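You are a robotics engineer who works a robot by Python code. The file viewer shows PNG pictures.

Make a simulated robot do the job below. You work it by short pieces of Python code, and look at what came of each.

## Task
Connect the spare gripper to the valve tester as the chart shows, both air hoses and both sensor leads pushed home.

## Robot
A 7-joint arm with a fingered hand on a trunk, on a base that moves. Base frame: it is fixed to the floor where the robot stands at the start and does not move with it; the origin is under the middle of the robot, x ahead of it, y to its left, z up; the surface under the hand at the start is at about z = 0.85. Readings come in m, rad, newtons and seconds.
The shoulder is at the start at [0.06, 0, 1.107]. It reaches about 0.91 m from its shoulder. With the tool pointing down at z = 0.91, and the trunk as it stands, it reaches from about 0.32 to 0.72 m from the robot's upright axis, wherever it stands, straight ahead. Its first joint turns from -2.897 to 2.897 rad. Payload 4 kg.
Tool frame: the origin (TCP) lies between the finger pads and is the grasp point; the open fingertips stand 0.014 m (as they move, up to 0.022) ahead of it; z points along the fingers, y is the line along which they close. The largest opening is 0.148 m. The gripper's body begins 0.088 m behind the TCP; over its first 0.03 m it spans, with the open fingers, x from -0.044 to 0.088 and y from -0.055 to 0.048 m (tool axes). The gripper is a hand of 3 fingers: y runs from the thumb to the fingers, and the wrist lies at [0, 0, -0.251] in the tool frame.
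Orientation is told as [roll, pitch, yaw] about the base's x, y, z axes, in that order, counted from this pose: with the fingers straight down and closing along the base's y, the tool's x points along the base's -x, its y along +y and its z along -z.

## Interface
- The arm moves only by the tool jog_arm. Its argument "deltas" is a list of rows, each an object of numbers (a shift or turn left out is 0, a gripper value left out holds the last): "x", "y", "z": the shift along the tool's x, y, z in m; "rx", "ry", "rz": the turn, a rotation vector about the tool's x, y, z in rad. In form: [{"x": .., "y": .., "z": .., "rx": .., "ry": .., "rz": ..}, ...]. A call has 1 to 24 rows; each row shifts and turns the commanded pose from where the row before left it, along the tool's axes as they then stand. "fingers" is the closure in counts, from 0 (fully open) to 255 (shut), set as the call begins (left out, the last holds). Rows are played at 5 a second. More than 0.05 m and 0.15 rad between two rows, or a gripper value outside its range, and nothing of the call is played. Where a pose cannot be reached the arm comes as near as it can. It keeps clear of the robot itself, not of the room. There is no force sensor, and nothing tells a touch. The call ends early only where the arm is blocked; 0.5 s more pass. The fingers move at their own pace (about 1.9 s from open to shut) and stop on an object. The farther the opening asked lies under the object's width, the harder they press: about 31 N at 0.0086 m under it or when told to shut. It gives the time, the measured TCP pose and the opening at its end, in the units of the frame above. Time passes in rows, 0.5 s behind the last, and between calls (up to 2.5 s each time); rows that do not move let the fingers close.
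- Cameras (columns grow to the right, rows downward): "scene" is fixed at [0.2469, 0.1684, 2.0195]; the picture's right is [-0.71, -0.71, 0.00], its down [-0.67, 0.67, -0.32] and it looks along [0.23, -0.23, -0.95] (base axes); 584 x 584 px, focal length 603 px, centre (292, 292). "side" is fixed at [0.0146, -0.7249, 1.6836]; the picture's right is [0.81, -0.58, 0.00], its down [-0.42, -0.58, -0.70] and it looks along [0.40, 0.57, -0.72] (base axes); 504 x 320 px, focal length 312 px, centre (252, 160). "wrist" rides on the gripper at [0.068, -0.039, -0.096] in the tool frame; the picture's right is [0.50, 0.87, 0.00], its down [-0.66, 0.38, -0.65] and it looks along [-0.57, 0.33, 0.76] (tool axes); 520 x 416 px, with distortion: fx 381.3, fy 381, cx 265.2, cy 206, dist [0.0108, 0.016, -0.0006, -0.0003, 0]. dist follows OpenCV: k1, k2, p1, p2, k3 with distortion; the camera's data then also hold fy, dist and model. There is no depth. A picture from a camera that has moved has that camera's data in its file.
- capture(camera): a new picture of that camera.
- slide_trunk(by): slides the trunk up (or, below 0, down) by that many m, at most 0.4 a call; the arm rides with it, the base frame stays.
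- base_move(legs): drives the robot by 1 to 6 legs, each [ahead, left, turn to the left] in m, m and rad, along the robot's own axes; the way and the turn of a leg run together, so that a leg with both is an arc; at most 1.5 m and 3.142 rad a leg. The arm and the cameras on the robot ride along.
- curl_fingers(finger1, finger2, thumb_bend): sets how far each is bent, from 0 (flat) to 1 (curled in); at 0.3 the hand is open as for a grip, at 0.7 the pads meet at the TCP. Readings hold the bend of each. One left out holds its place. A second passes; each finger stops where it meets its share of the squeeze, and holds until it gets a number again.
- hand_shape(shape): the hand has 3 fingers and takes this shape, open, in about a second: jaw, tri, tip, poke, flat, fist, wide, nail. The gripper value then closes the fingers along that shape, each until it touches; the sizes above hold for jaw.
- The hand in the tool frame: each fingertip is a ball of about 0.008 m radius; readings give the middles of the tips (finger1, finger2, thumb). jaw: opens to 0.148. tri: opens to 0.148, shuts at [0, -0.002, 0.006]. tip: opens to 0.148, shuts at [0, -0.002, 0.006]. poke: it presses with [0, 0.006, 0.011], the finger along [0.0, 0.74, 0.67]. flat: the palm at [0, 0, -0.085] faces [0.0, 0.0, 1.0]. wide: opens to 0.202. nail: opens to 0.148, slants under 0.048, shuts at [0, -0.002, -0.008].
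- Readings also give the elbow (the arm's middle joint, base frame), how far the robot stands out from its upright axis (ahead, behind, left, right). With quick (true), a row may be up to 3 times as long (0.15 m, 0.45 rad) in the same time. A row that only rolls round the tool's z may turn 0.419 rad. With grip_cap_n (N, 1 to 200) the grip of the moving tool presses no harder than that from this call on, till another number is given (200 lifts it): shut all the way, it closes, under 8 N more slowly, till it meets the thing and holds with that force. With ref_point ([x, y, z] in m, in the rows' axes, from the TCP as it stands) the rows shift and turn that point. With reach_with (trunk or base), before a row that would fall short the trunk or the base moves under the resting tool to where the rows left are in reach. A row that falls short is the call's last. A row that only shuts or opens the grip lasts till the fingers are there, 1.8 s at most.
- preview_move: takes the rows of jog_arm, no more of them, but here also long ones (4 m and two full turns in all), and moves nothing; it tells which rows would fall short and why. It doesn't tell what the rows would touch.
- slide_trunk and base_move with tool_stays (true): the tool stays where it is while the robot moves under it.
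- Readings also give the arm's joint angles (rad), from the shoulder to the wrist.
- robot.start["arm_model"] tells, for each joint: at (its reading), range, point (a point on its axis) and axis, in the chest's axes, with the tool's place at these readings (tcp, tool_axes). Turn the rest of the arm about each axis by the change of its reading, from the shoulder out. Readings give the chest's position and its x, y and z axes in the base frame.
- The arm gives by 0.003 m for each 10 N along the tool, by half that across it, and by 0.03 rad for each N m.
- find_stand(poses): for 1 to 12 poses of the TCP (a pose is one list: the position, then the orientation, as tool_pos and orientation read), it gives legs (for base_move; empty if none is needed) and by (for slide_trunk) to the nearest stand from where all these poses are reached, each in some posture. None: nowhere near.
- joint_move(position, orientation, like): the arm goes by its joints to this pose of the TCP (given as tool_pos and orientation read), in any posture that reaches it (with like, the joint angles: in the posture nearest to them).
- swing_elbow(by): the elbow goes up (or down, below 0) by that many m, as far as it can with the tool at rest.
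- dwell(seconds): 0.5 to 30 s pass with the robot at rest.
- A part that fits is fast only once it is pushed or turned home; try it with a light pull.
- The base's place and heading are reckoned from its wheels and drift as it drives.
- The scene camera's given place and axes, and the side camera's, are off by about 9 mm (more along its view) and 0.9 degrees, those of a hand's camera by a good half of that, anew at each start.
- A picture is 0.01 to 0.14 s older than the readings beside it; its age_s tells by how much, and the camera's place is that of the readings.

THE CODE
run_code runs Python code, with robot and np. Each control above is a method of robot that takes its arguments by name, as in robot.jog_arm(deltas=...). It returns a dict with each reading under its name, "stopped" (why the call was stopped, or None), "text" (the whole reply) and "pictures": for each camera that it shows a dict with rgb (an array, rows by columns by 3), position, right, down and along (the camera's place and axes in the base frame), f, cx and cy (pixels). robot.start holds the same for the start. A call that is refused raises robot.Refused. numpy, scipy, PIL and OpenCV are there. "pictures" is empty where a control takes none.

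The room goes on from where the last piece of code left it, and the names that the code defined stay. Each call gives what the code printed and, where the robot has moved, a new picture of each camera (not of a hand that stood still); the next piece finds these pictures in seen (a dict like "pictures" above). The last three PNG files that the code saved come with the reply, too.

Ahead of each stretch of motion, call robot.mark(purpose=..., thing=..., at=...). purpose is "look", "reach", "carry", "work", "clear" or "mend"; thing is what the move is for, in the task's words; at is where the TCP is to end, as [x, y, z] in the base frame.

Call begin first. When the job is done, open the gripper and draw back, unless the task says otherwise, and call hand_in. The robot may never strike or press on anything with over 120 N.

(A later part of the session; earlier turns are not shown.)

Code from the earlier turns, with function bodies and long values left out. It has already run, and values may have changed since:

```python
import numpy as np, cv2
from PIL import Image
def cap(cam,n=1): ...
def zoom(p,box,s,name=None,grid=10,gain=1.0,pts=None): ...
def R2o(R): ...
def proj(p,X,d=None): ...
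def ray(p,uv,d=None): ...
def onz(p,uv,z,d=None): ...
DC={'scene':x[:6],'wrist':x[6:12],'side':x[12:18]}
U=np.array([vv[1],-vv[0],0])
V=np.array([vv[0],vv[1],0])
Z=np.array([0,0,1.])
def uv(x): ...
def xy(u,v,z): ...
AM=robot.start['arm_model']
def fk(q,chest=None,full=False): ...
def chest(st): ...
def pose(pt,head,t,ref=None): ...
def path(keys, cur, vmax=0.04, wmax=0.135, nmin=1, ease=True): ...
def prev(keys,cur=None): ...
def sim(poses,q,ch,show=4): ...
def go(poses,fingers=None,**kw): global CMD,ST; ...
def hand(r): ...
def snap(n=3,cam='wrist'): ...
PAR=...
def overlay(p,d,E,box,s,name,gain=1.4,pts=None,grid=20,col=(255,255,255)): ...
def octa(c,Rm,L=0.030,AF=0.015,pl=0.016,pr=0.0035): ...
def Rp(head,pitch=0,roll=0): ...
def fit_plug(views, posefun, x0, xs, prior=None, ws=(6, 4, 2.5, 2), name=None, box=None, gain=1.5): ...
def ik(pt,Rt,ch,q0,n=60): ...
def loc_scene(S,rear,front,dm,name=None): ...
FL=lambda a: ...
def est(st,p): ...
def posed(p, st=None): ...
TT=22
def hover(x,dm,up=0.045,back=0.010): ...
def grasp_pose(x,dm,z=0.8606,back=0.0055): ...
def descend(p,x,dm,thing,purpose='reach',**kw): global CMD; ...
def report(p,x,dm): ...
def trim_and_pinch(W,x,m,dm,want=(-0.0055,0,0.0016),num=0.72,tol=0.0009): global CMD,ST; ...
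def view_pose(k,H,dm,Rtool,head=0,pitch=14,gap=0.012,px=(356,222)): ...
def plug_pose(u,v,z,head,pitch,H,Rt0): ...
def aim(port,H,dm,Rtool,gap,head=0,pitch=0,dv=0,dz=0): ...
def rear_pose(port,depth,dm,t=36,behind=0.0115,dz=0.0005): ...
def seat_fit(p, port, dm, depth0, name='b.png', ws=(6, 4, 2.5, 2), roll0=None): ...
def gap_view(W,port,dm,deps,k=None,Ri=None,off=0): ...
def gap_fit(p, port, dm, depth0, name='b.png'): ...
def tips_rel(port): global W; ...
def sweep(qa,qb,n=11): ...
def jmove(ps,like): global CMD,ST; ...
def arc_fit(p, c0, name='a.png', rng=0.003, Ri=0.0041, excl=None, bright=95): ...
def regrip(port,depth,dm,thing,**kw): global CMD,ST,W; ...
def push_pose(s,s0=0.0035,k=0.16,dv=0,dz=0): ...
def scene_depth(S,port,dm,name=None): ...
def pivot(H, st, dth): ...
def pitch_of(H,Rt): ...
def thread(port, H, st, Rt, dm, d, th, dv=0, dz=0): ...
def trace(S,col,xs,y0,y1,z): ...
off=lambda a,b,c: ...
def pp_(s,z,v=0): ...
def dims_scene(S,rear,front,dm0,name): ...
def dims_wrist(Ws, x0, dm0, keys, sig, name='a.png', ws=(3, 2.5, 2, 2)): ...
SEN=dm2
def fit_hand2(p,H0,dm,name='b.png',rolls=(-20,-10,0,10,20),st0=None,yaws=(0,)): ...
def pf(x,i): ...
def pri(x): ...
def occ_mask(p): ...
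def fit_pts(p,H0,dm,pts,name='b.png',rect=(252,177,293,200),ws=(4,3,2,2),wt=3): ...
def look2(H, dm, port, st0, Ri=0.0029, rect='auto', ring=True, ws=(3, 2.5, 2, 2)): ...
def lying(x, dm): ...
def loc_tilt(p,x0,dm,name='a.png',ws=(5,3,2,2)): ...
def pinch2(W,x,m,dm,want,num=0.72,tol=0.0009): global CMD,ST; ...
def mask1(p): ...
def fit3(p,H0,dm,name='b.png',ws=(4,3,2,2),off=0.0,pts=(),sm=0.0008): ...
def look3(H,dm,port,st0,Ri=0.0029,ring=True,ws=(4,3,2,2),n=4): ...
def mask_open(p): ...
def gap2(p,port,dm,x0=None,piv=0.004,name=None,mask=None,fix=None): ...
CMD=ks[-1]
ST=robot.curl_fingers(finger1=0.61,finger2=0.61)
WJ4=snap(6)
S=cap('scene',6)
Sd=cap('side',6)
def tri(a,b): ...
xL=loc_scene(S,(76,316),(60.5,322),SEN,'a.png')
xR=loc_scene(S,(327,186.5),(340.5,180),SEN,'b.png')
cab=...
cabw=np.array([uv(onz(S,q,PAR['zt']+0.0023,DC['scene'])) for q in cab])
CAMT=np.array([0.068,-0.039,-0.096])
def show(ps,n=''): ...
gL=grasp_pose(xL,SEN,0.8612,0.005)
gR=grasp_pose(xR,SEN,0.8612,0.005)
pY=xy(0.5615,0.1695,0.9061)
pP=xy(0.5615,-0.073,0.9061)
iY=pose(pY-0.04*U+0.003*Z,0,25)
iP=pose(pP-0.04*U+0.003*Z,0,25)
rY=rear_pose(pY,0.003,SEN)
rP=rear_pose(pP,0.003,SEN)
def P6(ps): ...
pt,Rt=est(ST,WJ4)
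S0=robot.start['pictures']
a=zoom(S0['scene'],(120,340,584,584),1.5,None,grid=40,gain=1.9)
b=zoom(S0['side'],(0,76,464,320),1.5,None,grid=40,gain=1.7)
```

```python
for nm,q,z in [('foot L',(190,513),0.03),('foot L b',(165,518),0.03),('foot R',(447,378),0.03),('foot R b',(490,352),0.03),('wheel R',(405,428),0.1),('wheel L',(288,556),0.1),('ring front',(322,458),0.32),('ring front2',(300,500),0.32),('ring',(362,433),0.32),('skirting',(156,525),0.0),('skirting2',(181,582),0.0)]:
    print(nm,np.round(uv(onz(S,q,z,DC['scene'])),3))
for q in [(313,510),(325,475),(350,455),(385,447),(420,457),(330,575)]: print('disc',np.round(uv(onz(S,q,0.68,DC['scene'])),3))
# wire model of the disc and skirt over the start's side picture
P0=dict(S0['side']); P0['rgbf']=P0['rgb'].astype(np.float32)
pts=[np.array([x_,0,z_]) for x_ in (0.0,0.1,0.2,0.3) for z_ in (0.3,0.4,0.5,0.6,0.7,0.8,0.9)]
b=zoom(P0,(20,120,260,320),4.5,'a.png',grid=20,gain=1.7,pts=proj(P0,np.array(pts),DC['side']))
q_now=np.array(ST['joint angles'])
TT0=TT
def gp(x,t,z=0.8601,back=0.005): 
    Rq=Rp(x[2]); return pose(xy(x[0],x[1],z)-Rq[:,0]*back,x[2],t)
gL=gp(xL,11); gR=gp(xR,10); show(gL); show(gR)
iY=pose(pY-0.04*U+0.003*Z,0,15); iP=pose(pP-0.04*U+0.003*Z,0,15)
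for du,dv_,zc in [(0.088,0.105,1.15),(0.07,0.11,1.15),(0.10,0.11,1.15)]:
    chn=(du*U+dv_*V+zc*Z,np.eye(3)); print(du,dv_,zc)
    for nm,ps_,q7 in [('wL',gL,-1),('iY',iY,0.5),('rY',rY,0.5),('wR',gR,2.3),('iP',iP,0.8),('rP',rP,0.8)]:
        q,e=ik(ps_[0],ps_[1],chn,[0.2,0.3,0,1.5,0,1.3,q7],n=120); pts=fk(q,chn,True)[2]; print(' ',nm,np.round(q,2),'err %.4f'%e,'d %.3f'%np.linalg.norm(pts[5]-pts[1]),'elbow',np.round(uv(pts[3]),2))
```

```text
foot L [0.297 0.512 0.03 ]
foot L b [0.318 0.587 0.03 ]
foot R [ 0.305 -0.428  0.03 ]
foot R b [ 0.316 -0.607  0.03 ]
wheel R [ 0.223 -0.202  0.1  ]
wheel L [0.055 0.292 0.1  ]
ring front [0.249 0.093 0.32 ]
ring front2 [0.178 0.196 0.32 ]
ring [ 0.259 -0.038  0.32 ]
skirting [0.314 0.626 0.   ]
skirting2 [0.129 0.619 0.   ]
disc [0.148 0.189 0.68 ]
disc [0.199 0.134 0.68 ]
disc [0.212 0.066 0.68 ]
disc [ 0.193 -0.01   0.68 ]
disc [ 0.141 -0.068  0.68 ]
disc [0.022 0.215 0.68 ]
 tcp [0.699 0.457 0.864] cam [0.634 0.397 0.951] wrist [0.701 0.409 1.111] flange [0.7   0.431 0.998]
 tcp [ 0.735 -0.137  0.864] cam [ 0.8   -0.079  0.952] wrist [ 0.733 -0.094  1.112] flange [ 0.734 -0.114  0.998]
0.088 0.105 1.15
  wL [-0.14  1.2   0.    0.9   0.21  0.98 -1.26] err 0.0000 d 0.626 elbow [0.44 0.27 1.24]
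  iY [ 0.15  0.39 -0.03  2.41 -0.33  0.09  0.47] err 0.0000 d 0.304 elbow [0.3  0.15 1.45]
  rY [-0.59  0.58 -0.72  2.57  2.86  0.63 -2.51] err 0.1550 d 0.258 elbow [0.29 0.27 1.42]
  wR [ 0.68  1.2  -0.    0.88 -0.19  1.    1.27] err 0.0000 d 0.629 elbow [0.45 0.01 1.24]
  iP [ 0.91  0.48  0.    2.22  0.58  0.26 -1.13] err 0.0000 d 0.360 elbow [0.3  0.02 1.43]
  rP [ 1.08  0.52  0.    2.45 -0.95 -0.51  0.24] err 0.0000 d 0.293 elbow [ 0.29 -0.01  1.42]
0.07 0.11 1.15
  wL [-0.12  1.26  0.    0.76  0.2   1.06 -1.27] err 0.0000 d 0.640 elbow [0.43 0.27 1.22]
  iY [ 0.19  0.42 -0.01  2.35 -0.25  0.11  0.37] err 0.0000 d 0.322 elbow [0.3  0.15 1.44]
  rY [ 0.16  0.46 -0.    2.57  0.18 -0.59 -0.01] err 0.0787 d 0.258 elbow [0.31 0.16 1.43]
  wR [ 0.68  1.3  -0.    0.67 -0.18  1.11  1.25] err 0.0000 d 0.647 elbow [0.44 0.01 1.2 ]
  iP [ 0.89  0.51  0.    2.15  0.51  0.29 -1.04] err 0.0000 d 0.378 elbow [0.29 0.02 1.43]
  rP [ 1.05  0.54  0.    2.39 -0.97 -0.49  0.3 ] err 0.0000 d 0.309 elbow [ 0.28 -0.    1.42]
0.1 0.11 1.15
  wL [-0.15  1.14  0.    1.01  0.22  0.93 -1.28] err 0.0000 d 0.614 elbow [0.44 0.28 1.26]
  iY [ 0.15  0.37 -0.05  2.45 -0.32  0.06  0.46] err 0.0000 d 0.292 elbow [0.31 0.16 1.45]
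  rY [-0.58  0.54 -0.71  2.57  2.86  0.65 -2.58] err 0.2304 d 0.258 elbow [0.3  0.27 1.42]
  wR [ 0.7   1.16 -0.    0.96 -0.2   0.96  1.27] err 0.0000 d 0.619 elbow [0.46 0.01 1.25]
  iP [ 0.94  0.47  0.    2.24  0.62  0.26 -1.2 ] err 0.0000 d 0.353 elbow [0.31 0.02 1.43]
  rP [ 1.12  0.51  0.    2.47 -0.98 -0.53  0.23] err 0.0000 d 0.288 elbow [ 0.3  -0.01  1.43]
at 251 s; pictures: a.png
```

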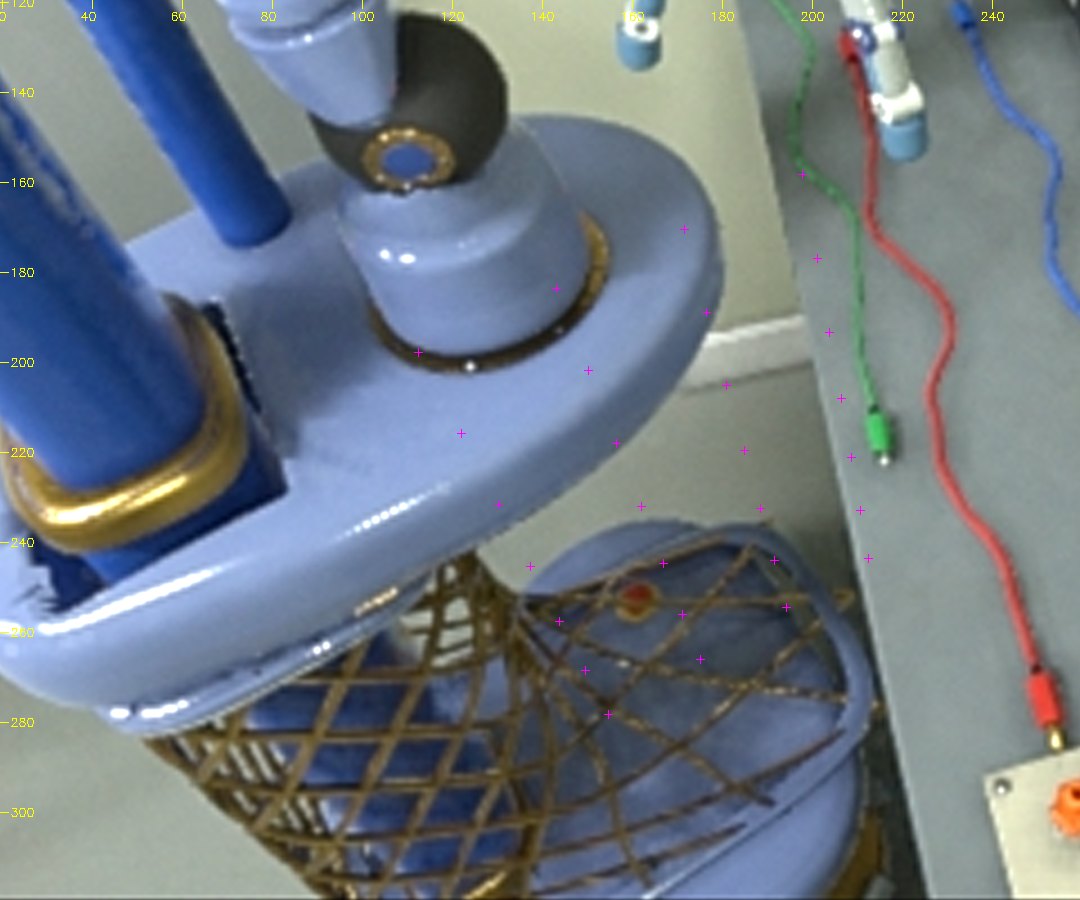

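```python
S0s=dict(S0['scene']); 
# disc front against table edge, same camera
for q in [(352,441),(340,447),(330,458),(365,438)]: print('start disc',np.round(uv(onz(S0s,q,0.915,DC['scene'])),3))
for q in [(335,465),(345,457),(355,452),(325,476)]: print('disc now',np.round(uv(onz(S,q,0.665,DC['scene'])),3))
for q in [(300,447.5),(360,416),(415,387.5)]: print('edge',np.round(uv(onz(S,q,0.845,DC['scene'])),3))
TG=13
gR=gp(xR,TG,0.8603); show(gR,'grasp')
def Hnom(t):   # plug in the hand as it will be after the pinch
    g=gp(xR,t,0.8603); c=xy(xR[0],xR[1],0.8581); return g[1].T@(c-g[0]),g[1].T@Rp(xR[2])
Hn=Hnom(TG)
def seq(H,Rt0):
    hoist=[plug_pose(*k,H,Rt0) for k in [(0.735,-0.168,0.866,-87,1),(0.716,-0.215,0.876,-76,3),(0.705,-0.238,0.95,-62,15),(0.70,-0.245,1.10,-42,35),(0.70,-0.25,1.28,-27,52),(0.70,-0.26,1.44,-20,60),(0.695,-0.27,1.52,-20,62)]]
    fwd=[plug_pose(*k,H,Rt0) for k in [(0.49,-0.28,1.525,-25,62)]]
    lay=[plug_pose(*k,H,Rt0) for k in [(0.47,-0.25,1.48,-20,60),(0.44,-0.15,1.39,-8,52),(0.44,-0.02,1.30,8,40),(0.47,0.11,1.23,12,25)]]
    return hoist,fwd,lay
ho,fw,la=seq(Hn,gR[1])
for k in ho+fw+la: show(k)
ch0=chest(ST); DB=0.03*U-0.10*V
ch1=(ch0[0]+DB+0.29*Z,ch0[1])
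up=pose(xy(0.505,0.043,0.955),0,33)
q=sim(path([up],CMD),q_now,ch0,show=99)
p1=(up[0]+DB+0.29*Z,up[1])
hv=pose(xy(0.733,-0.20,0.888),-87,TG)
way=[pose(xy(0.62,-0.17,1.17),-40,25),pose(xy(0.70,-0.245,1.02),-78,16),pose(xy(0.725,-0.235,0.92),-86,TG),hv]
for k in way: show(k)
for nm,qq in [('as is',q),('neutral',ik(p1[0],p1[1],ch1,[0.1,0,0,2,0,0.8,0.5],n=150)[0])]:
    print(nm,np.round(qq,2)); qq=sim(path(way+[gR],p1),qq,ch1,show=6); print('hoist'); qq=sim(path(ho+fw+la,gR),qq,ch1,show=5)
    print('low'); ch2=(ch0[0]+DB,ch0[1]); qq=sim(path([pose(pY-0.04*U+0.003*Z,0,17),rY],(la[-1][0]-0.29*Z,la[-1][1])),qq,ch2,show=3)
```

```text
start disc [0.226 0.081 0.915]
start disc [0.226 0.105 0.915]
start disc [0.217 0.13  0.915]
start disc [0.22  0.057 0.915]
disc now [0.209 0.103 0.665]
disc now [0.214 0.076 0.665]
disc now [0.213 0.051 0.665]
disc now [0.198 0.134 0.665]
edge [0.263 0.166 0.845]
edge [0.264 0.035 0.845]
edge [ 0.265 -0.09   0.845]
grasp tcp [ 0.735 -0.137  0.864] cam [ 0.8   -0.075  0.949] wrist [ 0.732 -0.081  1.109] flange [ 0.734 -0.107  0.997]
 tcp [ 0.734 -0.152  0.872] cam [ 0.799 -0.088  0.955] wrist [ 0.731 -0.092  1.115] flange [ 0.732 -0.119  1.004]
 tcp [ 0.712 -0.2    0.881] cam [ 0.763 -0.121  0.963] wrist [ 0.695 -0.132  1.122] flange [ 0.703 -0.163  1.012]
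 tcp [ 0.697 -0.223  0.952] cam [ 0.72  -0.121  1.018] wrist [ 0.642 -0.119  1.173] flange [ 0.667 -0.167  1.072]
 tcp [ 0.688 -0.234  1.096] cam [ 0.661 -0.118  1.131] wrist [ 0.549 -0.109  1.264] flange [ 0.613 -0.167  1.187]
 tcp [ 0.687 -0.244  1.271] cam [ 0.626 -0.136  1.277] wrist [ 0.485 -0.14   1.377] flange [ 0.577 -0.188  1.329]
 tcp [ 0.688 -0.256  1.429] cam [ 0.614 -0.156  1.42 ] wrist [ 0.462 -0.173  1.503] flange [ 0.566 -0.211  1.469]
 tcp [ 0.683 -0.266  1.509] cam [ 0.61  -0.167  1.496] wrist [ 0.455 -0.183  1.574] flange [ 0.56  -0.221  1.544]
 tcp [ 0.479 -0.275  1.514] cam [ 0.414 -0.17   1.501] wrist [ 0.259 -0.172  1.579] flange [ 0.36  -0.219  1.549]
 tcp [ 0.458 -0.246  1.469] cam [ 0.384 -0.146  1.46 ] wrist [ 0.232 -0.163  1.543] flange [ 0.336 -0.201  1.509]
 tcp [ 0.426 -0.148  1.381] cam [ 0.333 -0.066  1.387] wrist [ 0.201 -0.116  1.487] flange [ 0.304 -0.131  1.439]
 tcp [ 0.424 -0.022  1.294] cam [0.316 0.031 1.321] wrist [ 0.226 -0.05   1.446] flange [ 0.317 -0.037  1.376]
 tcp [0.454 0.107 1.229] cam [0.352 0.154 1.28 ] wrist [0.303 0.074 1.427] flange [0.372 0.089 1.336]
0 [-1.27 -0.53 -1.11  2.   -0.9   0.96  0.8 ] d 0.418 elbow [ 0.09 -0.14  1.16] err 0.0000
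1 [-1.25 -0.55 -1.03  1.95 -0.86  1.06  0.77] d 0.431 elbow [ 0.09 -0.14  1.15] err 0.0000
 tcp [ 0.611 -0.163  1.171] cam [ 0.597 -0.062  1.242] wrist [ 0.53  -0.095  1.399] flange [ 0.567 -0.126  1.295]
 tcp [ 0.698 -0.234  1.023] cam [ 0.751 -0.158  1.105] wrist [ 0.683 -0.167  1.264] flange [ 0.69  -0.198  1.154]
 tcp [ 0.724 -0.224  0.924] cam [ 0.788 -0.16   1.008] wrist [ 0.72  -0.168  1.168] flange [ 0.722 -0.194  1.056]
 tcp [ 0.732 -0.189  0.892] cam [ 0.797 -0.126  0.976] wrist [ 0.729 -0.133  1.136] flange [ 0.731 -0.159  1.024]
as is [-1.25 -0.55 -1.03  1.95 -0.86  1.06  0.77]
0 [-1.27 -0.52 -1.09  1.92 -0.85  1.06  0.8 ] d 0.438 elbow [ 0.12 -0.23  1.45] err 0.0000
6 [-2.08 -0.65 -2.12  1.45 -0.94  1.23  1.34] d 0.543 elbow [ 0.27 -0.2   1.4 ] err 0.0000
12 [-2.45 -1.3  -2.39  0.72 -0.98  1.33  1.69] d 0.643 elbow [ 0.4  -0.17  1.21] err 0.0001
15 [-2.6  -1.39 -2.41  0.67 -0.99  1.31  1.83] d 0.647 elbow [ 0.42 -0.13  1.18] err 0.0000
hoist
0 [-2.57 -1.36 -2.41  0.7  -1.    1.3   1.81] d 0.645 elbow [ 0.42 -0.14  1.19] err 0.0000
5 [-2.32 -0.89 -2.46  1.47 -1.28  0.98  1.73] d 0.540 elbow [ 0.34 -0.19  1.34] err 0.0000
10 [-2.16 -0.43 -2.42  1.8  -1.54  0.69  1.7 ] d 0.467 elbow [ 0.23 -0.16  1.44] err 0.0000
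15 [-1.92 -0.15 -2.35  1.72 -1.26  0.35  1.26] d 0.486 elbow [ 0.15 -0.12  1.48] err 0.0000
20 [-1.67 -0.18 -2.08  1.28 -0.62  0.51  0.47] d 0.572 elbow [ 0.15 -0.14  1.48] err 0.0000
24 [-1.49  0.42 -2.57  1.7   0.86  0.62 -0.66] d 0.491 elbow [0.08 0.03 1.47] err 0.0730
25 [-1.38  0.54 -2.57  1.77  1.03  0.75 -0.78] d 0.475 elbow [0.09 0.07 1.45] err 0.1314
26 [-1.29  0.62 -2.57  1.83  1.16  0.88 -0.88] d 0.460 elbow [0.1  0.09 1.44] err 0.1544
27 [-1.23  0.72 -2.57  1.97  1.29  0.99 -1.02] d 0.425 elbow [0.11 0.12 1.42] err 0.1803
28 [-1.18  0.8  -2.57  2.05  1.34  1.12 -1.08] d 0.405 elbow [0.12 0.14 1.4 ] err 0.1875
29 [-1.16  0.87 -2.57  2.12  1.36  1.23 -1.12] d 0.385 elbow [0.13 0.15 1.39] err 0.2056
30 [-1.16  0.94 -2.57  2.19  1.36  1.32 -1.15] d 0.367 elbow [0.13 0.17 1.37] err 0.2280
31 [-1.19  0.99 -2.57  2.25  1.34  1.39 -1.17] d 0.351 elbow [0.12 0.18 1.36] err 0.2466
32 [-1.23  1.03 -2.57  2.29  1.31  1.43 -1.18] d 0.341 elbow [0.11 0.19 1.35] err 0.2391
33 [-1.29  1.06 -2.57  2.31  1.3   1.44 -1.17] d 0.334 elbow [0.09 0.2  1.34] err 0.2037
34 [-1.34  1.09 -2.57  2.32  1.3   1.44 -1.15] d 0.331 elbow [0.08 0.2  1.33] err 0.1486
35 [-1.39  1.11 -2.57  2.32  1.3   1.44 -1.12] d 0.330 elbow [0.06 0.21 1.33] err 0.0842
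36 [-1.42  1.16 -2.57  2.3   1.3   1.45 -1.04] d 0.336 elbow [0.05 0.21 1.31] err 0.0101
40 [-1.42  1.25 -2.33  2.12  1.33  1.51 -0.78] d 0.386 elbow [0.06 0.23 1.28] err 0.0000
low
0 [-1.37  1.24 -2.27  2.03  1.33  1.53 -0.68] d 0.411 elbow [0.07 0.23 0.99] err 0.0000
3 [-1.16  1.21 -2.07  1.6   1.25  1.69 -0.28] d 0.512 elbow [0.14 0.22 0.99] err 0.0000
6 [-1.33  1.36 -2.17  1.88  1.37  1.46 -0.34] d 0.449 elbow [0.09 0.24 0.95] err 0.0000
neutral [ 0.25 -0.17 -0.    1.95 -0.06  0.79  0.11]
0 [ 0.27 -0.14  0.01  1.92 -0.09  0.8   0.18] d 0.438 elbow [ 0.08 -0.08  1.49] err 0.0000
6 [ 0.36  0.45 -0.08  1.45 -0.29  0.99  0.96] d 0.543 elbow [ 0.27 -0.09  1.43] err 0.0001
12 [ 0.4   1.21 -0.14  0.72 -0.1   1.18  1.42] d 0.643 elbow [ 0.41 -0.11  1.23] err 0.0001
15 [ 0.28  1.31 -0.14  0.67 -0.1   1.16  1.58] d 0.647 elbow [ 0.42 -0.07  1.2 ] err 0.0000
hoist
0 [ 0.3   1.28 -0.15  0.7  -0.11  1.15  1.55] d 0.645 elbow [ 0.42 -0.08  1.21] err 0.0000
5 [ 0.19  0.8  -0.3   1.47 -0.41  0.61  1.28] d 0.540 elbow [ 0.35 -0.06  1.36] err 0.0000
10 [-0.13  0.42 -0.68  1.8  -0.86  0.26  1.34] d 0.467 elbow [ 0.24 -0.03  1.44] err 0.0000
15 [-0.02  0.13 -0.58  1.72 -0.82  0.2   0.95] d 0.486 elbow [ 0.16 -0.08  1.48] err 0.0000
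20 [ 0.35  0.1  -0.28  1.28 -0.1   0.45  0.13] d 0.572 elbow [ 0.16 -0.09  1.48] err 0.0000
25 [ 0.4  -0.43 -0.23  1.76 -0.34  0.51  0.24] d 0.477 elbow [-0.02 -0.08  1.47] err 0.0000
30 [ 0.28 -0.72 -0.16  2.17 -0.29  0.53  0.19] d 0.373 elbow [-0.11 -0.1   1.42] err 0.0000
35 [ 0.07 -0.68 -0.02  2.32 -0.17  0.58  0.19] d 0.331 elbow [-0.09 -0.13  1.43] err 0.0000
40 [ 0.13 -0.29  0.34  2.12 -0.19  0.67  0.45] d 0.386 elbow [ 0.02 -0.08  1.48] err 0.0000
low
0 [ 0.16 -0.19  0.4   2.03 -0.23  0.74  0.54] d 0.411 elbow [ 0.05 -0.07  1.19] err 0.0000
3 [ 0.13  0.21  0.52  1.6  -0.36  1.11  0.82] d 0.512 elbow [ 0.18 -0.04  1.18] err 0.0000
6 [ 0.07  0.06  0.51  1.88 -0.62  0.83  1.1 ] d 0.449 elbow [ 0.13 -0.05  1.19] err 0.0000
at 251 s; pictures: none, as the robot has not moved
```

```python
S0s['rgbf']=S0s['rgb'].astype(np.float32)
def uline(p,u,z,v0=-0.05,v1=0.2): return proj(p,np.array([xy(u,v,z) for v in np.linspace(v0,v1,26)]),DC['scene'])
a=zoom(S0s,(290,390,420,490),6,None,grid=10,gain=1.7,pts=np.vstack([uline(S0s,0.22,0.915),uline(S0s,0.26,0.845)]))
b=zoom(S,(290,390,420,490),6,None,grid=10,gain=1.7,pts=np.vstack([uline(S,0.22,0.665),uline(S,0.26,0.845)]))
Image.fromarray(np.vstack([a,b])).save('a.png')
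q=sim(path([up],CMD),q_now,ch0,show=99)
ch=ch1
for tgt in [pose(xy(0.66,-0.25,1.10),-70,18),pose(xy(0.70,-0.25,1.0),-80,15)]:
    qs,e=ik(tgt[0],tgt[1],ch1,[0.38,0.8,-0.1,1.1,-0.2,1.1,1.2],n=150); print(np.round(qs,2),e); sweep(q,qs)
```

```text
0 [-1.27 -0.53 -1.11  2.   -0.9   0.96  0.8 ] d 0.418 elbow [ 0.09 -0.14  1.16] err 0.0000
1 [-1.25 -0.55 -1.03  1.95 -0.86  1.06  0.77] d 0.431 elbow [ 0.09 -0.14  1.15] err 0.0000
[ 0.49  0.64 -0.    1.22 -0.3   1.15  1.17] 3.1804652164849865e-16
0.0 tcp [ 0.524 -0.057  1.245] cam [0.439 0.011 1.304] elbow [ 0.12 -0.24  1.44] toolz [ 0.54 -0.   -0.84]
0.1 tcp [ 0.528 -0.077  1.284] cam [0.451 0.005 1.337] elbow [ 0.1  -0.21  1.46] toolz [ 0.59 -0.1  -0.8 ]
0.2 tcp [ 0.533 -0.088  1.312] cam [0.465 0.005 1.359] elbow [ 0.08 -0.17  1.48] toolz [ 0.6  -0.2  -0.77]
0.3 tcp [ 0.542 -0.093  1.326] cam [0.485 0.008 1.37 ] elbow [ 0.09 -0.13  1.48] toolz [ 0.59 -0.29 -0.76]
0.4 tcp [ 0.557 -0.098  1.326] cam [0.512 0.009 1.369] elbow [ 0.11 -0.09  1.49] toolz [ 0.55 -0.36 -0.75]
0.5 tcp [ 0.577 -0.105  1.313] cam [0.544 0.006 1.357] elbow [ 0.13 -0.06  1.48] toolz [ 0.5  -0.42 -0.76]
0.6 tcp [ 0.6   -0.119  1.286] cam [ 0.58  -0.006  1.334] elbow [ 0.17 -0.05  1.47] toolz [ 0.43 -0.45 -0.78]
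0.7 tcp [ 0.622 -0.14   1.25 ] cam [ 0.617 -0.028  1.303] elbow [ 0.21 -0.05  1.46] toolz [ 0.35 -0.45 -0.82]
0.8 tcp [ 0.64  -0.168  1.205] cam [ 0.65  -0.06   1.265] elbow [ 0.25 -0.06  1.44] toolz [ 0.27 -0.43 -0.86]
0.9 tcp [ 0.652 -0.202  1.155] cam [ 0.678 -0.103  1.224] elbow [ 0.28 -0.08  1.42] toolz [ 0.18 -0.38 -0.91]
1.0 tcp [ 0.656 -0.24   1.103] cam [ 0.697 -0.154  1.182] elbow [ 0.31 -0.12  1.4 ] toolz [ 0.11 -0.29 -0.95]
[ 0.48  0.93 -0.    0.99 -0.27  1.15  1.34] 3.3677115328453627e-15
0.0 tcp [ 0.524 -0.057  1.245] cam [0.439 0.011 1.304] elbow [ 0.12 -0.24  1.44] toolz [ 0.54 -0.   -0.84]
0.1 tcp [ 0.532 -0.073  1.291] cam [0.456 0.01  1.342] elbow [ 0.1  -0.2   1.47] toolz [ 0.6  -0.12 -0.79]
0.2 tcp [ 0.543 -0.079  1.322] cam [0.477 0.017 1.367] elbow [ 0.09 -0.15  1.48] toolz [ 0.61 -0.23 -0.76]
0.3 tcp [ 0.559 -0.078  1.335] cam [0.506 0.027 1.376] elbow [ 0.1  -0.1   1.49] toolz [ 0.6  -0.33 -0.73]
0.4 tcp [ 0.583 -0.076  1.329] cam [0.542 0.034 1.369] elbow [ 0.13 -0.06  1.48] toolz [ 0.56 -0.4  -0.72]
0.5 tcp [ 0.613 -0.081  1.305] cam [0.585 0.033 1.346] elbow [ 0.17 -0.03  1.47] toolz [ 0.5  -0.46 -0.73]
0.6 tcp [ 0.644 -0.095  1.263] cam [0.631 0.02  1.309] elbow [ 0.22 -0.02  1.45] toolz [ 0.42 -0.48 -0.77]
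0.7 tcp [ 0.672 -0.12   1.208] cam [ 0.675 -0.008  1.261] elbow [ 0.27 -0.02  1.43] toolz [ 0.33 -0.48 -0.81]
0.8 tcp [ 0.692 -0.154  1.143] cam [ 0.713 -0.049  1.205] elbow [ 0.31 -0.05  1.4 ] toolz [ 0.23 -0.45 -0.87]
0.9 tcp [ 0.701 -0.195  1.074] cam [ 0.74  -0.103  1.146] elbow [ 0.35 -0.08  1.36] toolz [ 0.13 -0.37 -0.92]
1.0 tcp [ 0.698 -0.239  1.003] cam [ 0.754 -0.166  1.086] elbow [ 0.37 -0.13  1.32] toolz [ 0.04 -0.25 -0.97]
at 251 s; pictures: a.png
```

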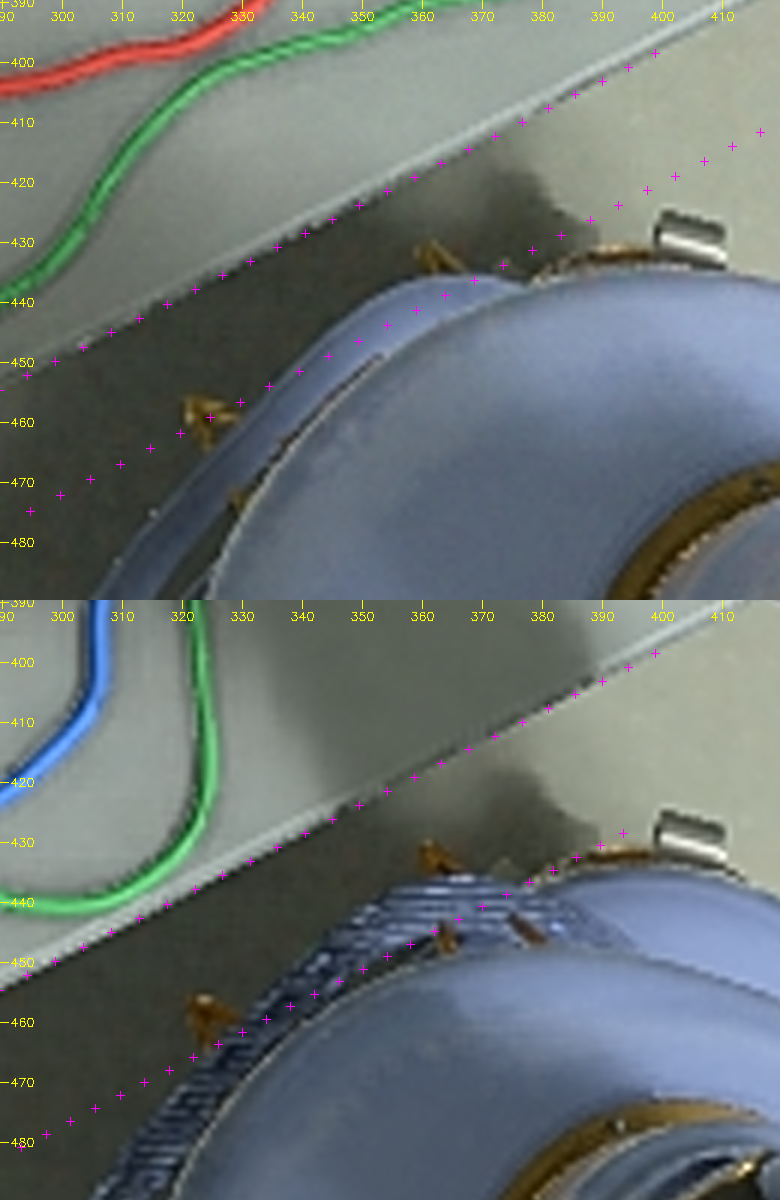

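```python
CMD=est(ST,WJ4)
robot.mark(purpose='clear',thing='green sensor lead in JAW',at=FL(up[0]))
r=go(path([up],CMD,vmax=0.025))
robot.mark(purpose='reach',thing='white sensor lead, right plug',at=FL(hv[0]))
ST=robot.slide_trunk(by=0.29); print(ST['stopped'],ST['t'],ST['chest position'],ST['tool_pos'])
Wd0=snap(3); S_b0=cap('scene',3)
DB=0.029*U-0.10*V
ST=robot.base_move(legs=[[float(DB[0]),float(DB[1]),0.0]]); print(ST['text'])
Wd1=snap(3); S_b1=cap('scene',3)
print(uv(np.array(ST['chest position'])))
```

```text
t 251.8 stopped None tcp [0.4931 0.0427 0.9534] err mm [-0.6 -0.3 -1.5] rot [ 0.005  -0.002   0.0057] q [-1.244, -0.562, -1.03, 1.957, -0.859, 1.058, 0.766]
None 255.7 [0.0004, 0.0009, 1.1444] [0.4798, -0.1187, 1.2423]
t: 257.3
tool_pos: [0.4762, -0.2264, 1.2437]
orientation: [0.577, 0.005, -1.899]
gripper_width: 0.0367
shape: fingers
bend: [0.61, 0.61, 1.0]
fingertips: [[0.0207, 0.0125, 0.006], [-0.021, 0.0136, 0.0062], [0.0001, 0.0282, -0.0382]]
joint angles: [-1.248, -0.56, -1.028, 1.951, -0.857, 1.065, 0.764]
elbow: [0.0344, -0.2691, 1.4406]
trunk travel left (down, up): [-0.58, 0.01]
robot x, y, heading: [-0.0054, -0.1064, -0.001]
stands out: [0.518, 0.291, 0.311, 0.292]
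chest position: [-0.0051, -0.1064, 1.1453]
chest axes: [[1.0, -0.0004, 0.0001], [0.0004, 1.0, 0.0003], [-0.0001, -0.0003, 1.0]]
[ 0.0295 -0.1023  1.1453]
at 257 s; pictures: scene, wrist, side
```

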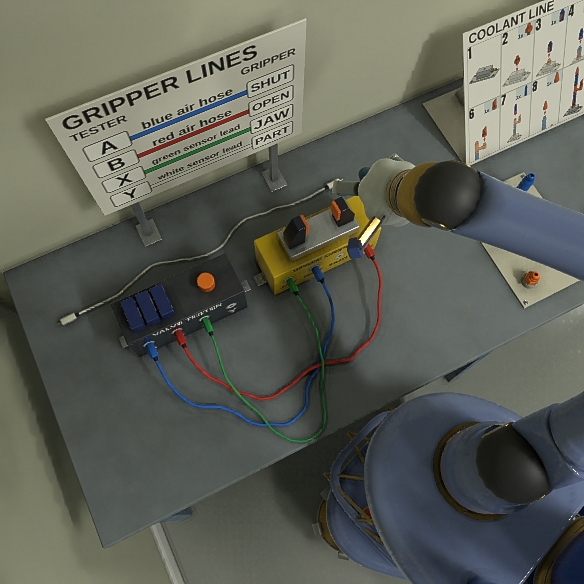

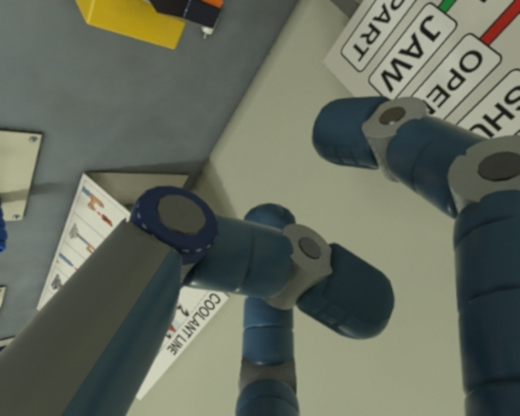

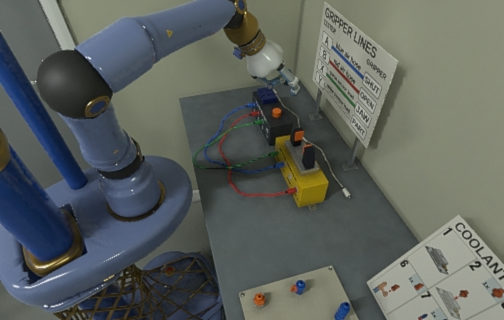

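```python
K3=np.array([xy(0.798,-0.103,1.003),xy(0.649,-0.160,0.948),xy(xR[0],xR[1]-0.0148,0.858),xy(0.562,-0.160,0.948)])
ims=[]
for p_ in (Wd0,Wd1):
    ims.append(zoom(p_,(60,0,400,150),3.2,None,grid=20,gain=1.5,pts=proj(posed(p_),K3,DC['wrist'])))
Image.fromarray(np.vstack(ims)).save('a.png')
ims=[]
for p_,w_ in ((S_b0,Wd0),(S_b1,Wd1)):
    pt,Rt=est(w_['st'],w_); c=proj(p_,pt+Rt@np.array([0.078,-0.045,-0.109]),DC['scene']); c2=proj(p_,pt+Rt@np.array([0,0,-0.251]),DC['scene'])
    ims.append(np.hstack([zoom(p_,(int(c[0])-20,int(c[1])-20,int(c[0])+20,int(c[1])+20),10,None,grid=10,gain=1.5,pts=[c]),zoom(p_,(int(c2[0])-50,int(c2[1])-50,int(c2[0])+50,int(c2[1])+50),4,None,grid=20,gain=1.5,pts=[c2])]))
Image.fromarray(np.vstack(ims)).save('b.png')
```

```text
at 257 s; pictures: a.png, b.png
```

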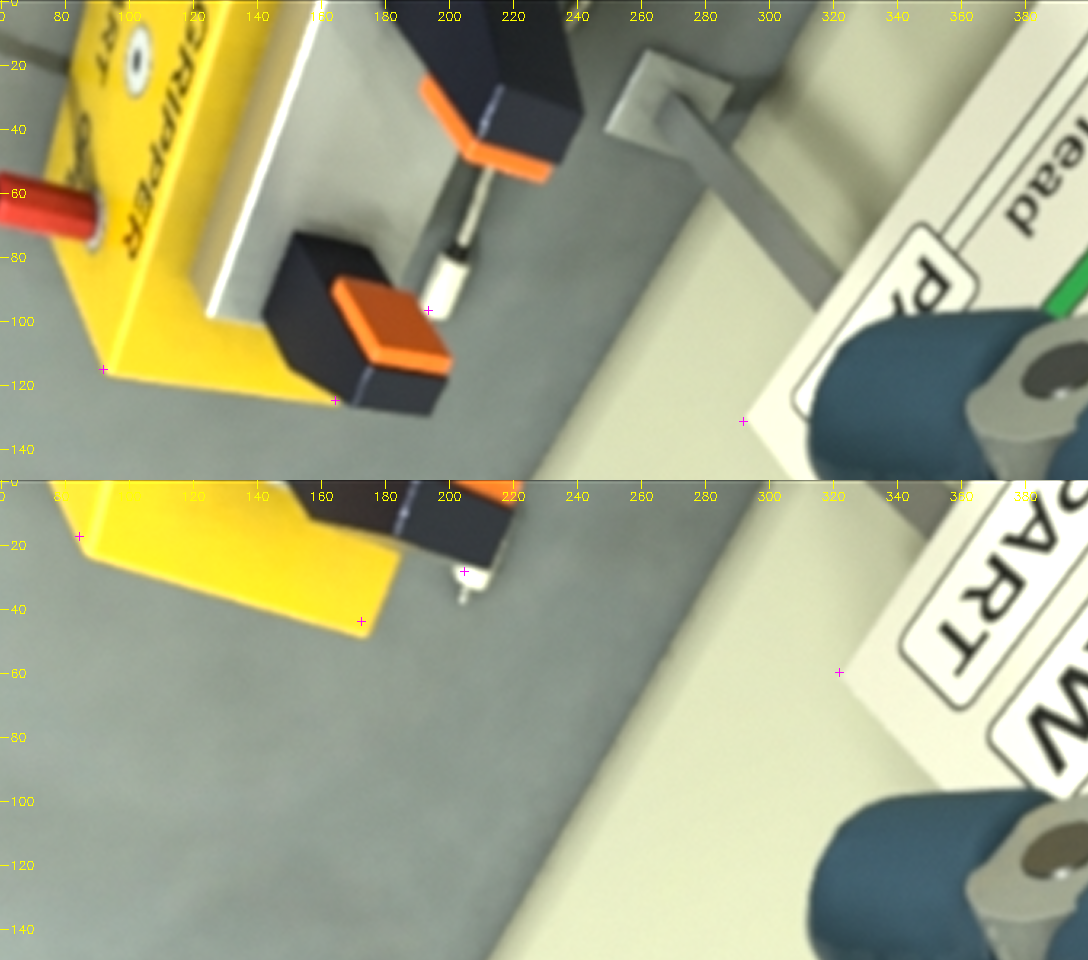

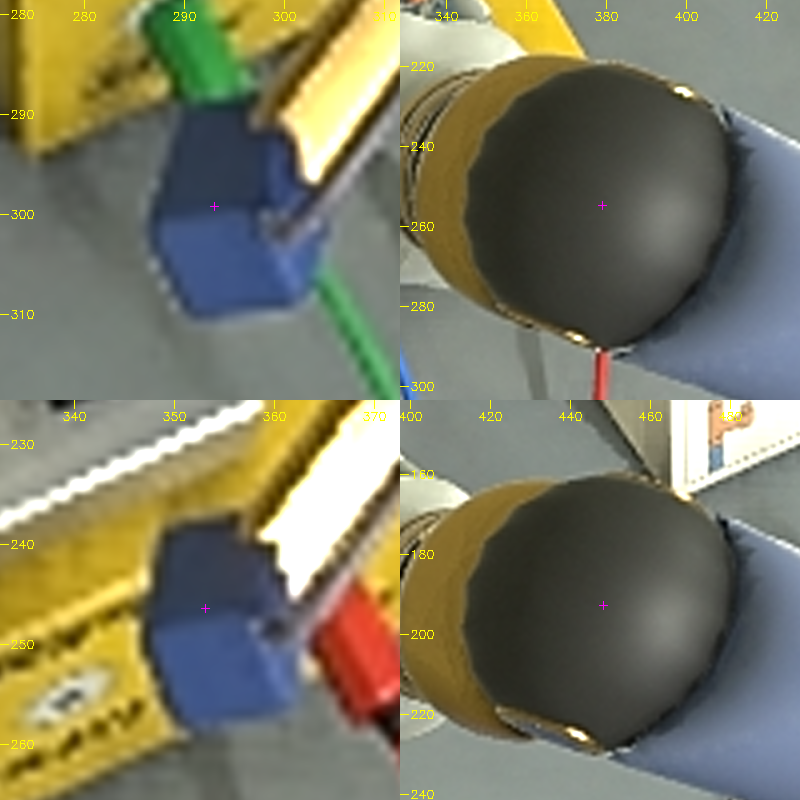

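```python
ch=chest(ST); q=np.array(ST['joint angles'])
tgt=pose(xy(0.685,-0.255,1.04),-76,16)
qs,e=ik(tgt[0],tgt[1],ch,[0.38,0.8,-0.1,1.1,-0.2,1.1,1.2],n=150); print(np.round(qs,2),e)
robot.mark(purpose='reach',thing='white sensor lead, right plug',at=FL(hv[0]))
r=jmove(tgt,qs)
hv=pose(xy(0.731,-0.205,0.886),-87,TG)
way=[pose(xy(0.712,-0.245,0.94),-84,14),hv]
ps=path(way,CMD,vmax=0.035); print(prev(ps+[gR]))
for k in way: show(k)
```

```text
[ 0.49  0.81 -0.    1.08 -0.28  1.15  1.27] 2.541238630435447e-16
t 260.4 stopped None tcp [ 0.6823 -0.2434  1.0428] err mm [-0.1  1.2 -0.3] rot [ 0.0005  0.003  -0.003 ] q [0.473, 0.813, -0.035, 1.075, -0.253, 1.157, 1.253]
every row is in reach
fingertips at the last pose, as now bent (base frame): [[0.668, -0.386, 0.861], [0.627, -0.375, 0.861], [0.646, -0.385, 0.907]]
 tcp [ 0.711 -0.234  0.944] cam [ 0.772 -0.167  1.027] wrist [ 0.705 -0.174  1.187] flange [ 0.707 -0.202  1.075]
 tcp [ 0.73  -0.194  0.89 ] cam [ 0.795 -0.131  0.974] wrist [ 0.727 -0.138  1.134] flange [ 0.729 -0.164  1.022]
at 260 s; pictures: scene, wrist, side
```

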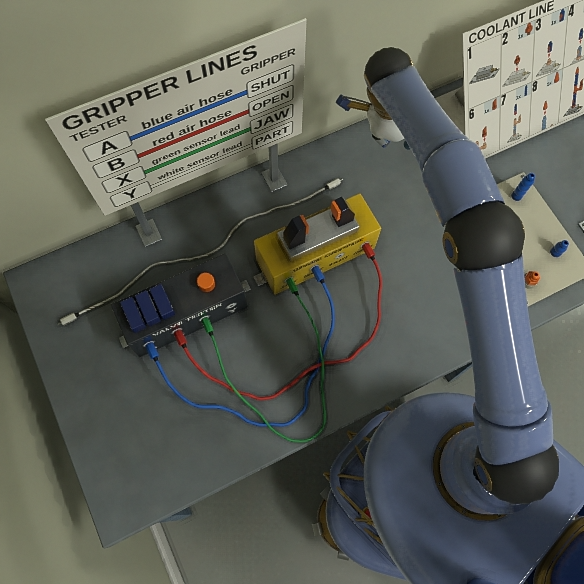

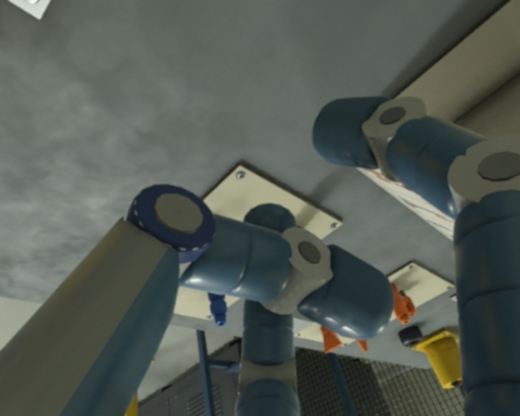

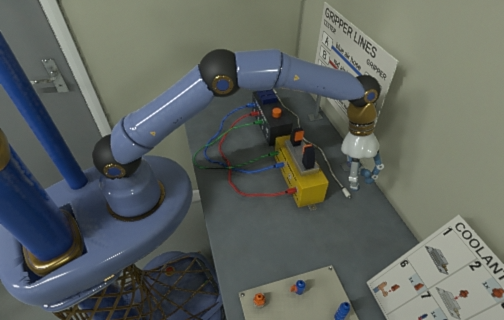

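```python
hv=pose(xy(0.731,-0.205,0.879),-87,TG)
way=[pose(xy(0.712,-0.245,0.935),-84,14),hv]
robot.mark(purpose='reach',thing='white sensor lead, right plug',at=FL(hv[0]))
r=go(path(way,CMD,vmax=0.032)); hand(r)
W=snap(4); Ww0=W
zc=PAR['zt']+SEN['AF']/2
overlay(W,DC['wrist'],[],(60,0,260,150),5,None)
qq=posed(W); c=xy(xR[0],xR[1],zc); overlay(qq,DC['wrist'],octa(c,Rp(xR[2]),SEN['L'],SEN['AF'],SEN['pl'],SEN['pr']),(60,20,260,170),5,'a.png',gain=1.0,col=(255,0,255))
```

```text
t 262.2 stopped None tcp [ 0.7304 -0.1934  0.8818] err mm [-0.   1.  -0.9] rot [ 0.0029  0.0001 -0.002 ] q [0.393, 1.25, -0.07, 0.721, -0.173, 1.148, 1.503]
width 0.0367 bend [0.61, 0.61, 1.0] tips [[0.0207, 0.0125, 0.006], [-0.021, 0.0136, 0.0062], [0.0001, 0.0282, -0.0382]]
at 262 s; pictures: scene, wrist, side, a.png
```

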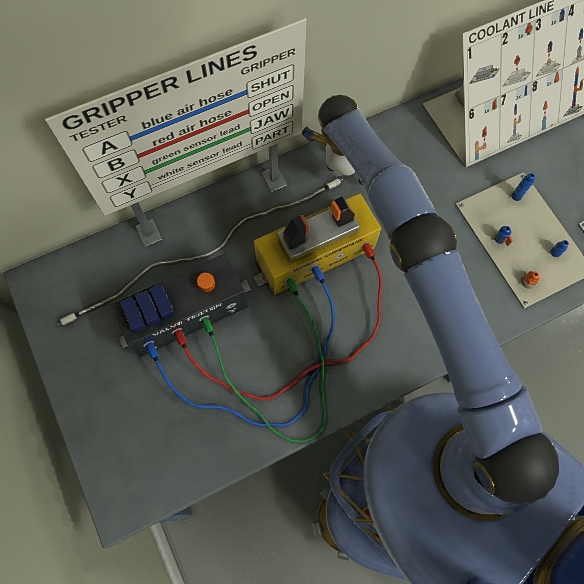

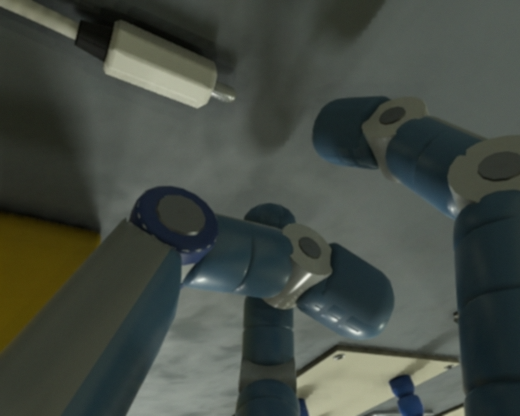

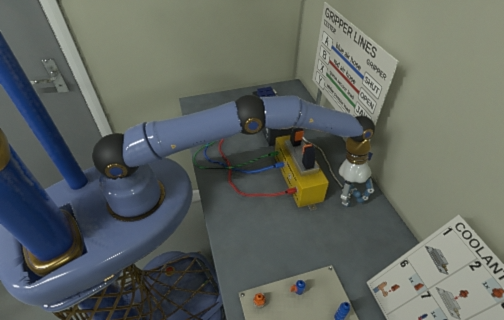

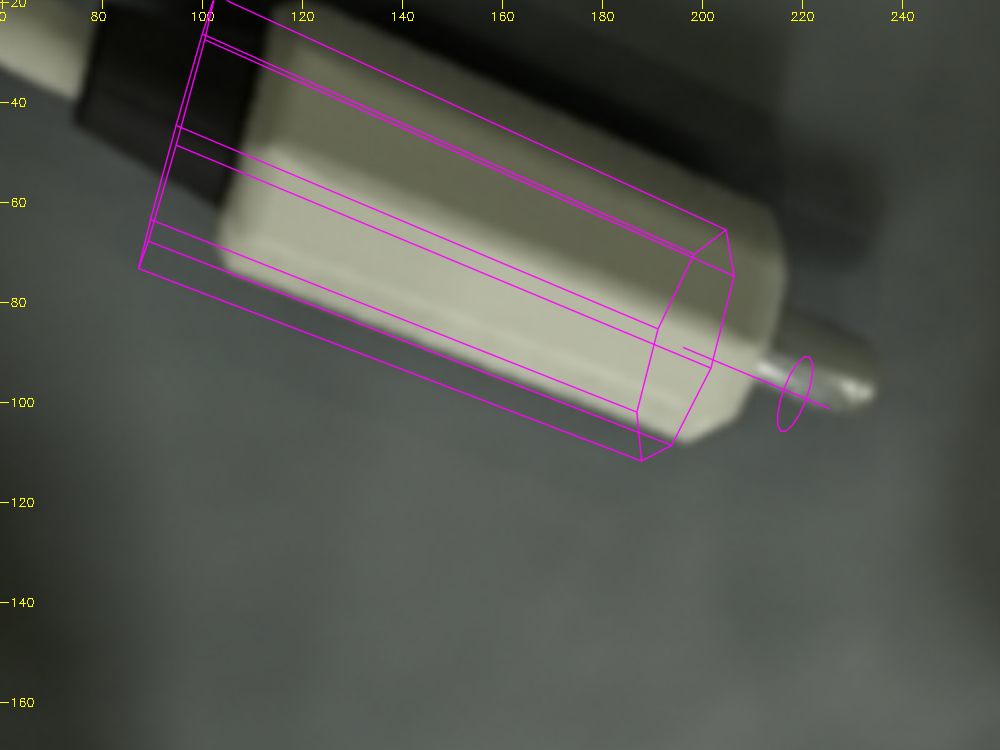

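```python
x0=[xR[0]+0.003,xR[1]-0.003,xR[2],0,0]
x=loc_tilt(W,x0,SEN,ws=(7,5,3,2,2))
# same with the height left free
pf=lambda y,i:(xy(y[0],y[1],y[5]),Rp(y[2],y[4],y[3]),SEN)
y,sd,rms,n=fit_plug([(W,posed(W),DC['wrist'],None)],pf,list(x)+[zc],[1e-3,1e-3,1,1,1,1e-3],ws=(3,2,2),name='b.png'); print(y,sd,rms)
xw=x
gR=gp(xw,TG,0.8603); show(gR)
Hn=(gR[1].T@(xy(xw[0],xw[1],0.8581)-gR[0]),gR[1].T@Rp(xw[2]))
ho,fw,la=seq(Hn,gR[1])
print(prev([gR]+ho+fw+la))
qq=sim(path([gR]+ho+fw+la,CMD),np.array(ST['joint angles']),chest(ST),show=4)
```

```text
plug [  0.7383  -0.1547 -88.0364   2.3969  -3.5972] sd [0.0001 0.0001 0.2894 0.4516 0.5595] rms 0.84 133 z 0.8591
[  0.7381  -0.1547 -88.1472   1.9813  -3.8493   0.8586] [0.0001 0.0001 0.2746 0.4511 0.5271 0.0003] 0.8273812459237226
 tcp [ 0.738 -0.139  0.864] cam [ 0.804 -0.077  0.949] wrist [ 0.736 -0.083  1.109] flange [ 0.737 -0.109  0.997]
every row is in reach
fingertips at the last pose, as now bent (base frame): [[0.479, -0.027, 1.232], [0.475, -0.068, 1.232], [0.463, -0.046, 1.276]]
0 [ 0.34  1.29 -0.07  0.67 -0.17  1.17  1.56] d 0.647 elbow [ 0.42 -0.09  1.2 ] err 0.0000
4 [ 0.35  1.02 -0.11  1.16 -0.3   0.84  1.36] d 0.592 elbow [ 0.39 -0.09  1.29] err 0.0000
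8 [ 0.15  0.64 -0.33  1.62 -0.64  0.5   1.36] d 0.507 elbow [ 0.31 -0.05  1.39] err 0.0000
12 [-0.07  0.35 -0.6   1.81 -1.02  0.28  1.42] d 0.465 elbow [ 0.23 -0.04  1.45] err 0.0000
16 [ 0.03  0.13 -0.52  1.74 -0.92  0.21  1.05] d 0.483 elbow [ 0.16 -0.08  1.47] err 0.0000
20 [ 0.38  0.1  -0.23  1.36 -0.16  0.4   0.19] d 0.560 elbow [ 0.16 -0.09  1.48] err 0.0000
24 [ 0.4  -0.18 -0.24  1.56 -0.22  0.46  0.18] d 0.520 elbow [ 0.06 -0.09  1.48] err 0.0001
28 [ 0.41 -0.56 -0.2   1.92 -0.27  0.5   0.17] d 0.437 elbow [-0.06 -0.08  1.45] err 0.0000
32 [ 0.29 -0.75 -0.12  2.21 -0.21  0.55  0.14] d 0.361 elbow [-0.12 -0.09  1.41] err 0.0000
36 [ 0.12 -0.68  0.    2.31 -0.11  0.59  0.14] d 0.333 elbow [-0.09 -0.12  1.43] err 0.0000
40 [ 0.19 -0.34  0.36  2.15 -0.13  0.66  0.39] d 0.380 elbow [ 0.01 -0.08  1.47] err 0.0000
41 [ 0.2  -0.3   0.39  2.12 -0.14  0.68  0.42] d 0.388 elbow [ 0.02 -0.08  1.48] err 0.0000
at 262 s; pictures: scene, wrist, side, a.png, b.png
```

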